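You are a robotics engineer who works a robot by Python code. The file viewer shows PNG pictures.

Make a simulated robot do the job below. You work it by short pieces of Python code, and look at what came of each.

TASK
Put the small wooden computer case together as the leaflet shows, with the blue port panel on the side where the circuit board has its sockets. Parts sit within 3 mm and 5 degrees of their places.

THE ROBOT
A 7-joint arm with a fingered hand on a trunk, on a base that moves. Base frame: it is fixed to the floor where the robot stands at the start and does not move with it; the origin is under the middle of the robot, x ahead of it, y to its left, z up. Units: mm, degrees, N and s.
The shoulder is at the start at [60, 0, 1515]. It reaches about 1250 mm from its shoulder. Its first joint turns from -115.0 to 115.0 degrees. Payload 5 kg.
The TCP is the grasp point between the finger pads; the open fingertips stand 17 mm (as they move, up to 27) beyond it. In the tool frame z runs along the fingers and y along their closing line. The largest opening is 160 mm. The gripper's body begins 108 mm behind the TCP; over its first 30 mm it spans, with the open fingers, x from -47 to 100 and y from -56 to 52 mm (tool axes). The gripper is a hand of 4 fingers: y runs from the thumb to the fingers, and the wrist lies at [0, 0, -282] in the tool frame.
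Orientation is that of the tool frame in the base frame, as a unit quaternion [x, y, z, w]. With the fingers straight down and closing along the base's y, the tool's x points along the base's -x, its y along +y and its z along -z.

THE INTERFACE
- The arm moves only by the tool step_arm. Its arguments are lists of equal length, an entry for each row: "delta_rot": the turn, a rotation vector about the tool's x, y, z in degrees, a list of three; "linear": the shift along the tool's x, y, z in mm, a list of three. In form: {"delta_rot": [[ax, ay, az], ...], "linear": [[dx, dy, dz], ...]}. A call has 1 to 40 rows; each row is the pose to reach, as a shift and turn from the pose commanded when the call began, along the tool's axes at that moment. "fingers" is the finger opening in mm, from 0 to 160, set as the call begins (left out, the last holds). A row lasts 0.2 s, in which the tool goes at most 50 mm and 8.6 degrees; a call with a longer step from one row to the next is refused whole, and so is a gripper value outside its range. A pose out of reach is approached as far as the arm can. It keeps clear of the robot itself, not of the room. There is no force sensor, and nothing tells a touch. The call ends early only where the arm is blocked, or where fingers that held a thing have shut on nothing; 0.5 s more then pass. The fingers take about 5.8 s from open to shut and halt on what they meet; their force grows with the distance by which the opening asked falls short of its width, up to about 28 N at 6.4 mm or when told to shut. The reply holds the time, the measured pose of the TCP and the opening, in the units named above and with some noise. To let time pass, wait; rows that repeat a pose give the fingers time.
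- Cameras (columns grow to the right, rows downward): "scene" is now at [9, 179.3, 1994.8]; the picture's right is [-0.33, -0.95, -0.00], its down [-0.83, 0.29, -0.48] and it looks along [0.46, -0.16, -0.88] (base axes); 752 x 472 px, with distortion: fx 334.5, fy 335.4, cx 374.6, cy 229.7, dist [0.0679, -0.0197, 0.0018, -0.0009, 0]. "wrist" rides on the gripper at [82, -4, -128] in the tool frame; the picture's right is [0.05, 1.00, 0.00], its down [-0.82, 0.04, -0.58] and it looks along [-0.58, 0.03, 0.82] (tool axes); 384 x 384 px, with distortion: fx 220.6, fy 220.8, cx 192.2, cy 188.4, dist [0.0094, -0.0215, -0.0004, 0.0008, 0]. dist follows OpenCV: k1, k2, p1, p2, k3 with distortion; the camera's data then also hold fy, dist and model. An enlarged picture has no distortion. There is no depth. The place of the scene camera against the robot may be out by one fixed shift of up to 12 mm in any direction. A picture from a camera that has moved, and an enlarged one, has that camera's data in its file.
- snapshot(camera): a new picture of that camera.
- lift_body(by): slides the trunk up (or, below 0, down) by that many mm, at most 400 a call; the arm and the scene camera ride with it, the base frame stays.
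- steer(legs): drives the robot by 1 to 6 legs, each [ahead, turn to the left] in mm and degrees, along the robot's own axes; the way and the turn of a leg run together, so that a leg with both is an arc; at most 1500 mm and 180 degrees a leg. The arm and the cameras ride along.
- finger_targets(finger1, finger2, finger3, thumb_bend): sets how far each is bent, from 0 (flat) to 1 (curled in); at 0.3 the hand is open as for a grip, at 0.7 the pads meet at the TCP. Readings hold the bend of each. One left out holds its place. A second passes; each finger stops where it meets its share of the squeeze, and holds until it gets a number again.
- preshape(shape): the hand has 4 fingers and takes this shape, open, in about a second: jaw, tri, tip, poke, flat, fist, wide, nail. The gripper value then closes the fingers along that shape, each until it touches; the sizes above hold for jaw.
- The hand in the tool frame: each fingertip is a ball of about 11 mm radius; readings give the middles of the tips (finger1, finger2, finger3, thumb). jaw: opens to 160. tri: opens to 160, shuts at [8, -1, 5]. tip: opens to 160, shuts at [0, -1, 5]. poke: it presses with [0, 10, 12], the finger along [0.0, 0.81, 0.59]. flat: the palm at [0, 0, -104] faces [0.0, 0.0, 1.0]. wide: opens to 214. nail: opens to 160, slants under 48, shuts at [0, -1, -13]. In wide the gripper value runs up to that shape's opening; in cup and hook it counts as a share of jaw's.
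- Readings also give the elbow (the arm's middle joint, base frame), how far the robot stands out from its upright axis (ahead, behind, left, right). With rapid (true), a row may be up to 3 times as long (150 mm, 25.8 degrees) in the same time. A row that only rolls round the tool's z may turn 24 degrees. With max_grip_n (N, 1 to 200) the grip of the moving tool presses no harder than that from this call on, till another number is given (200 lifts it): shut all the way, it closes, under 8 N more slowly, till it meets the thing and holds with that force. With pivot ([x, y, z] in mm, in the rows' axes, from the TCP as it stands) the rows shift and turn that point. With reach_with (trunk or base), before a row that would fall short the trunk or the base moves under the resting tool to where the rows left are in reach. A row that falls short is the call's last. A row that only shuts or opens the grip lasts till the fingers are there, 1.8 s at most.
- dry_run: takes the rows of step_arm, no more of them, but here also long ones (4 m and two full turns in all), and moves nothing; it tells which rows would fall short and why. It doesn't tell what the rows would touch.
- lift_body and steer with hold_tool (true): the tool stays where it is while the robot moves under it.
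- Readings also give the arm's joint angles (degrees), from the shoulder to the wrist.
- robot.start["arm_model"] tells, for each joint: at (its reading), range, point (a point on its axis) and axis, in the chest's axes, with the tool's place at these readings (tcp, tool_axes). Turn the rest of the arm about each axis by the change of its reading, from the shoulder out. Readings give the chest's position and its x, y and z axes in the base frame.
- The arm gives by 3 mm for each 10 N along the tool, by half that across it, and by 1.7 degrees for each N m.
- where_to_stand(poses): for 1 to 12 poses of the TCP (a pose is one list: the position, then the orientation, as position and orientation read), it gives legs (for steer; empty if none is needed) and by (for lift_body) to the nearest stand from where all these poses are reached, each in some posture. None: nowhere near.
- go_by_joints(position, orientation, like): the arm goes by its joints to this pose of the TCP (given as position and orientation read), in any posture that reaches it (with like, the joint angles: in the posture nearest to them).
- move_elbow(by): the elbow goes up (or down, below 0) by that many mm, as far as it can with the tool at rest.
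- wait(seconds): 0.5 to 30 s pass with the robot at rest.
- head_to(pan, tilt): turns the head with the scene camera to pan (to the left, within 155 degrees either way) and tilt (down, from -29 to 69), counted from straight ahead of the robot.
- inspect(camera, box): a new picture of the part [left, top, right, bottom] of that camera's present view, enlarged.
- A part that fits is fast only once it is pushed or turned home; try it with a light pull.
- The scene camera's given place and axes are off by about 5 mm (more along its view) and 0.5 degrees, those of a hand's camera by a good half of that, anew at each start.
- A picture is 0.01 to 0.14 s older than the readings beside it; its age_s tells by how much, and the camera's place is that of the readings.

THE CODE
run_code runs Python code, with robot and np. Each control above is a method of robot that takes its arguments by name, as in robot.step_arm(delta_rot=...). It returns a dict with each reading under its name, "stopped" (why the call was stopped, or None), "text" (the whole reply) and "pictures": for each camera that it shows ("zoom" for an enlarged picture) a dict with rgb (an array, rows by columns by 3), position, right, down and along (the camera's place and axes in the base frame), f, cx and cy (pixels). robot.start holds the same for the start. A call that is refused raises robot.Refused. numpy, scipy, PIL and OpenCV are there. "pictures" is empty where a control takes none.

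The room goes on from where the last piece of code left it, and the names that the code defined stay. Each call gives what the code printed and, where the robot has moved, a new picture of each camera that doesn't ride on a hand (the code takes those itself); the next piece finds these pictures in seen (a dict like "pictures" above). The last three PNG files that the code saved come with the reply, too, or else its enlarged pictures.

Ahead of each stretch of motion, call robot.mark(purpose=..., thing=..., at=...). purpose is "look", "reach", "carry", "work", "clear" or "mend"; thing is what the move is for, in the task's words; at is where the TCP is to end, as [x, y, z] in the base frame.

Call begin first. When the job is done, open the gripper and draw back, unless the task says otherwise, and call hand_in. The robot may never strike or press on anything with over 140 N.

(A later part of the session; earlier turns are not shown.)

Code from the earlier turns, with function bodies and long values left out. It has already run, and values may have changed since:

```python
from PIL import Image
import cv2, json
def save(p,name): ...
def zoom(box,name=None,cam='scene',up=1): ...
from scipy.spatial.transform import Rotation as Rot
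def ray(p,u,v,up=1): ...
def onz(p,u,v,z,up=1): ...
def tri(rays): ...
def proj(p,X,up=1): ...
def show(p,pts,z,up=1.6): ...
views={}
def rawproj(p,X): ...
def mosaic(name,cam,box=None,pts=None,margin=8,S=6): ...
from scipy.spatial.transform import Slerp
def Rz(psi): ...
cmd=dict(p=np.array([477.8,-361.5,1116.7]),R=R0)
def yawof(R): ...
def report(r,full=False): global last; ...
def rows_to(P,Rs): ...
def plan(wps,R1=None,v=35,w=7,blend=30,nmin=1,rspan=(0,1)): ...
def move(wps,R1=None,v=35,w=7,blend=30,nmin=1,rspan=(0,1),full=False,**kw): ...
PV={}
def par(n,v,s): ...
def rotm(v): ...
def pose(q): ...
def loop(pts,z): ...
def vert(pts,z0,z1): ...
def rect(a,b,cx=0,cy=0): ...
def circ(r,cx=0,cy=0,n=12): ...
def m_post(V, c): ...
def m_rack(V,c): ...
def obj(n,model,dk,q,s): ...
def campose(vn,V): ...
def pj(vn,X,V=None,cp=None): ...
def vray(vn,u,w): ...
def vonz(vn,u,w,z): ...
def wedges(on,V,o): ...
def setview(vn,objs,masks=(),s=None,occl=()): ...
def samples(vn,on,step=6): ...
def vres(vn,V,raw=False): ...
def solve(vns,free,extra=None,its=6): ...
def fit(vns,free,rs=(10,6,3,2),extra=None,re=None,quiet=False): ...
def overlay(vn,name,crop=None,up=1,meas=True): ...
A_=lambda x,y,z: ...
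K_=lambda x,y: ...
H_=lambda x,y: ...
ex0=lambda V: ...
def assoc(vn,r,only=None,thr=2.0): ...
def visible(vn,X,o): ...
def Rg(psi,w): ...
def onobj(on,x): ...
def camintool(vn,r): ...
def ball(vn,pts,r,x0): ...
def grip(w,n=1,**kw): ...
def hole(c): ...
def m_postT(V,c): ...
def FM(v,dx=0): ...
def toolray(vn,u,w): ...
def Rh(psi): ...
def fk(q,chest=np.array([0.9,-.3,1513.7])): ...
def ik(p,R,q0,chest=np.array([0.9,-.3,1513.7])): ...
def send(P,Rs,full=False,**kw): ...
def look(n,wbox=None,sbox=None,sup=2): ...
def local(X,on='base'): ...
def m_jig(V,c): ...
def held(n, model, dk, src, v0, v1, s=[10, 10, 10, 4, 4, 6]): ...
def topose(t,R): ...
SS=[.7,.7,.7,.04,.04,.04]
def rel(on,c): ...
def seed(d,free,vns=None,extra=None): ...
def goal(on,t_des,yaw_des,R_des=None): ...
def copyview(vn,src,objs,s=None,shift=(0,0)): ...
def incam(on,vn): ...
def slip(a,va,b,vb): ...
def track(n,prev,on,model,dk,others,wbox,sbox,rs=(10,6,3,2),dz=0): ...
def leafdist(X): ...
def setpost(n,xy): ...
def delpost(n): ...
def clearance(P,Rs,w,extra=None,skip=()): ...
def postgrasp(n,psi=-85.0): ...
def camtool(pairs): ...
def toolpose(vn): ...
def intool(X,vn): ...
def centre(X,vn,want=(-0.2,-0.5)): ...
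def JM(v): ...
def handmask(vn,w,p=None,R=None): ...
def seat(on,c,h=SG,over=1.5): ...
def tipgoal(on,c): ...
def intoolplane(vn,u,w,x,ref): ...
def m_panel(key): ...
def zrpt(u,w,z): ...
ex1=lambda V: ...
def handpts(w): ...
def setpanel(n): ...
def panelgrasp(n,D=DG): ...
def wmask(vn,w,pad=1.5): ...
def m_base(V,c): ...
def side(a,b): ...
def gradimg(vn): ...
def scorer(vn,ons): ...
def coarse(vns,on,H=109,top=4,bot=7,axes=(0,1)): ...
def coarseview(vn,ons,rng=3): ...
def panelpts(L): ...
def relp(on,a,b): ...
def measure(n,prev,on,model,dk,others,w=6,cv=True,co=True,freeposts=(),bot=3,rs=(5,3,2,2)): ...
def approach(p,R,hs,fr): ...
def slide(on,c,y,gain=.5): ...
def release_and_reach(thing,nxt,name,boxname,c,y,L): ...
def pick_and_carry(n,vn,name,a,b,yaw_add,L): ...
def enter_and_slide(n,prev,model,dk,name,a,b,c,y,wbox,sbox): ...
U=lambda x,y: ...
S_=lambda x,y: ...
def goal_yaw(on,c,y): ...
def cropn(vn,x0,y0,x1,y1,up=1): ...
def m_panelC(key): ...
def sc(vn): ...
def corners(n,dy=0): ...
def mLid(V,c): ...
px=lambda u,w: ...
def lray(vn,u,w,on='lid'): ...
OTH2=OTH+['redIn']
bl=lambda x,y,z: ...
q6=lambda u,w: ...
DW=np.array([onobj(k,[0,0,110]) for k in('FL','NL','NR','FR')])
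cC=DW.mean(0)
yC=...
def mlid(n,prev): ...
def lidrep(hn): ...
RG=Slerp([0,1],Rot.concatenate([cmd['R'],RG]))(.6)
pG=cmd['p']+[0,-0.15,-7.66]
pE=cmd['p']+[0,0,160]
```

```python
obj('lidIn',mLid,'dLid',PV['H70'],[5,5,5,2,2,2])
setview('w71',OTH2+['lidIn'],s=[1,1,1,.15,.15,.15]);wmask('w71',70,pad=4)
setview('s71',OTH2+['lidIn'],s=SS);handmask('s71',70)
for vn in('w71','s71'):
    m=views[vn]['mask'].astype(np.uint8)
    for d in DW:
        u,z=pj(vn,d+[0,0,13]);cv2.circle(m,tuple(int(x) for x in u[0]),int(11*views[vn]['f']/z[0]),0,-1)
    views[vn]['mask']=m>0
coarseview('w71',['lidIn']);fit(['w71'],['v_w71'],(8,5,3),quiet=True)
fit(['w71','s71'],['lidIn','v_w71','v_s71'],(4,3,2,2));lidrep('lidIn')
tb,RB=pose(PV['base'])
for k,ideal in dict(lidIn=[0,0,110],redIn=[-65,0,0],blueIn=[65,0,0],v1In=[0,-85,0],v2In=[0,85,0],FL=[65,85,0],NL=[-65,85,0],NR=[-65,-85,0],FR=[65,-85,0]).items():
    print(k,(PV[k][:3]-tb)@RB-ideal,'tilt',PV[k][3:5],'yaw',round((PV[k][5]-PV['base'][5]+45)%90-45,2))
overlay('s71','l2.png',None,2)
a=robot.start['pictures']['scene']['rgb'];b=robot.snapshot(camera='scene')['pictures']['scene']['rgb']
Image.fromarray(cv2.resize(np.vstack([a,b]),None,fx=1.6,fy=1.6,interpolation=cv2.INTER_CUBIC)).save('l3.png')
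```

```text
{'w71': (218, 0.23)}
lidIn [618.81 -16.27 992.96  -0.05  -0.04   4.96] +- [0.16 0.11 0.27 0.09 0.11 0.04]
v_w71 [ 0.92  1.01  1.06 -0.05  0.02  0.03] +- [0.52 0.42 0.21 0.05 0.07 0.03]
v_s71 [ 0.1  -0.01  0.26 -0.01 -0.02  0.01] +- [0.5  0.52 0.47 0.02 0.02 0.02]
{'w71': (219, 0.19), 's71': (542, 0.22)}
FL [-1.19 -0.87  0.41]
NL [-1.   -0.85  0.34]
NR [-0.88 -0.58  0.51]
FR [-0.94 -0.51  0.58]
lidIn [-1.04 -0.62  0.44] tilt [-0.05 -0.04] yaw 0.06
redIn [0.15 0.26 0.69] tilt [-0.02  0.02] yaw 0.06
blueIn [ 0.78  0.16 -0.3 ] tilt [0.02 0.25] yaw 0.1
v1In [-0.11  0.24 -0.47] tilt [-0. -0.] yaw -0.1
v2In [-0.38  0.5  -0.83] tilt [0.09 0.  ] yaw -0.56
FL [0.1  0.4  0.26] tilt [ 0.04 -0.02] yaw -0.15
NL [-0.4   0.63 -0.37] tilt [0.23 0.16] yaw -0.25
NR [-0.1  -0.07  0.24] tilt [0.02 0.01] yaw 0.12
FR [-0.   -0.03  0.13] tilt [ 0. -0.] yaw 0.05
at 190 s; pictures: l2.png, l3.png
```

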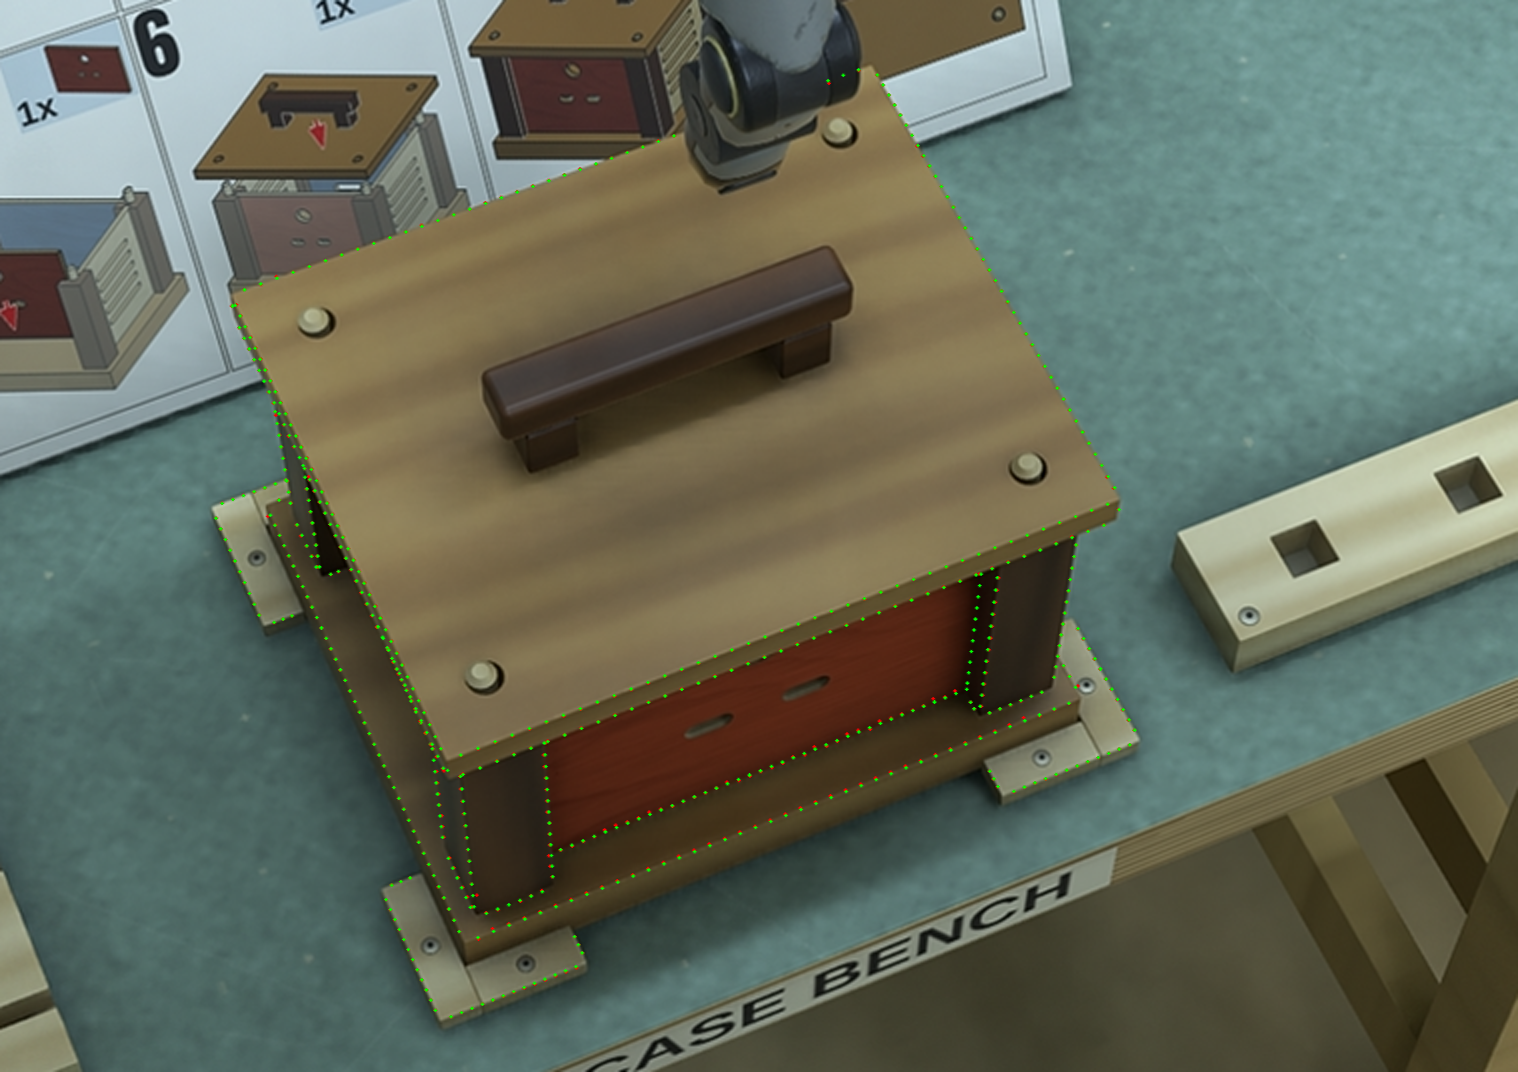

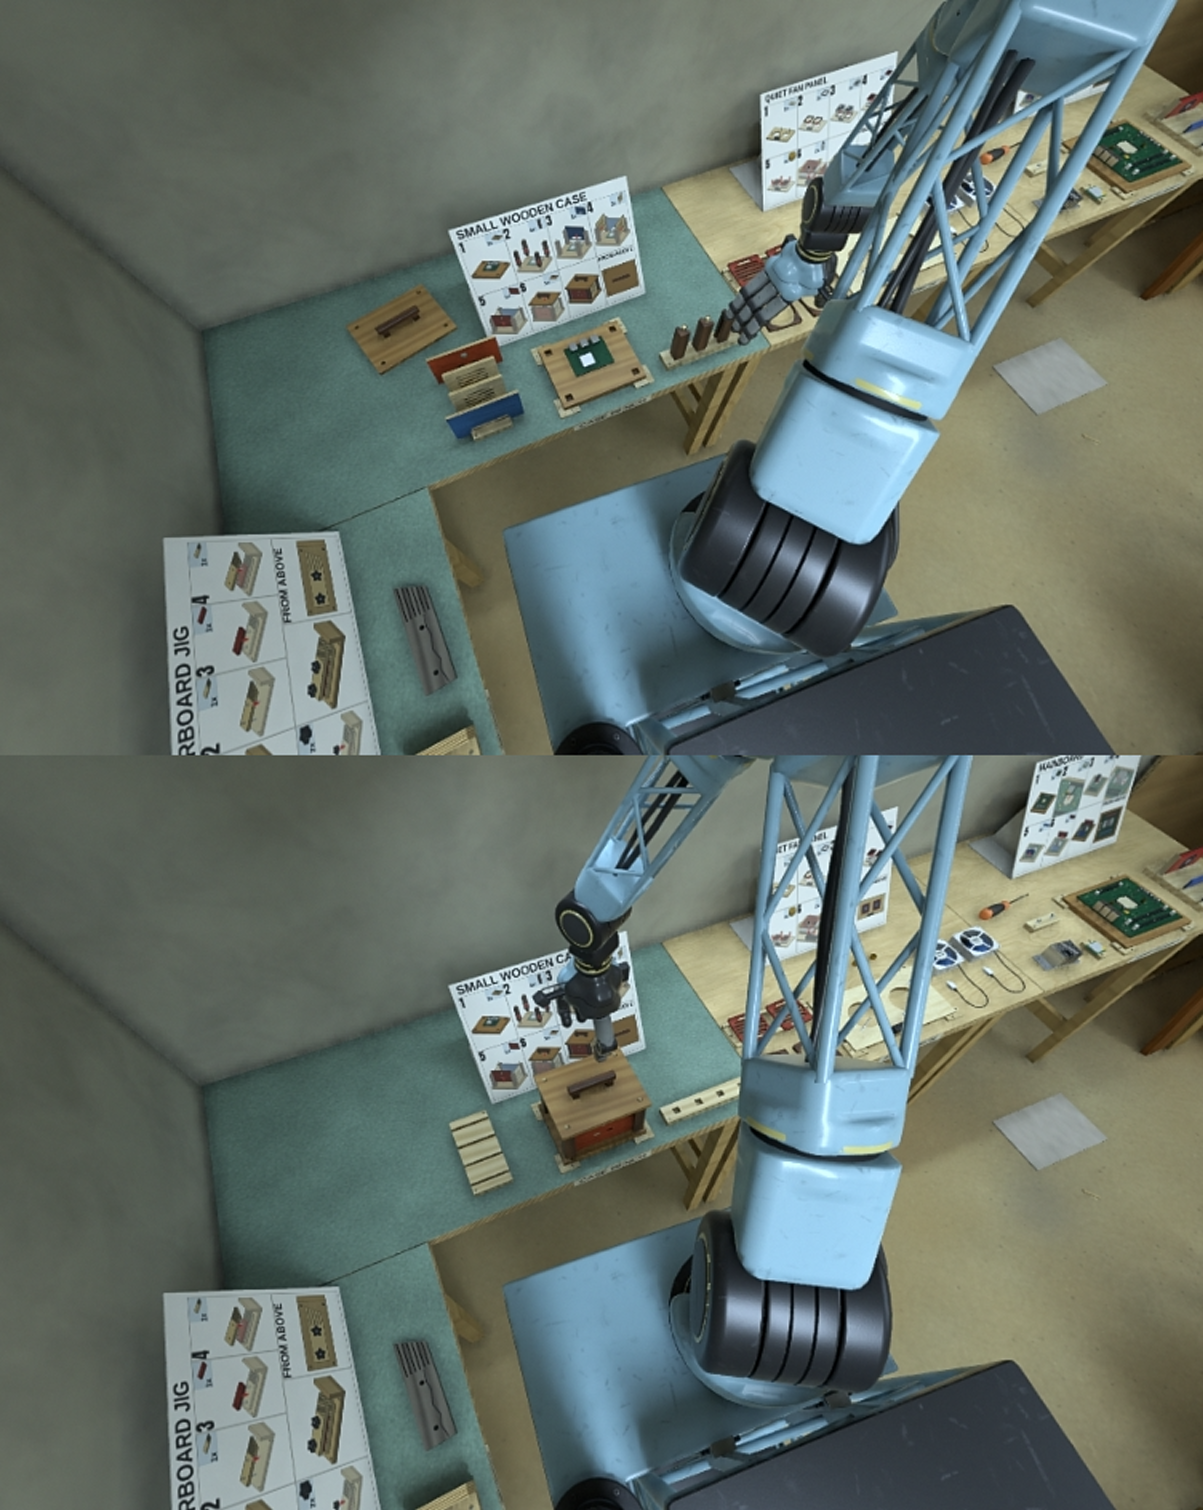

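Request:
hand_in()

```text
Handed in.
```

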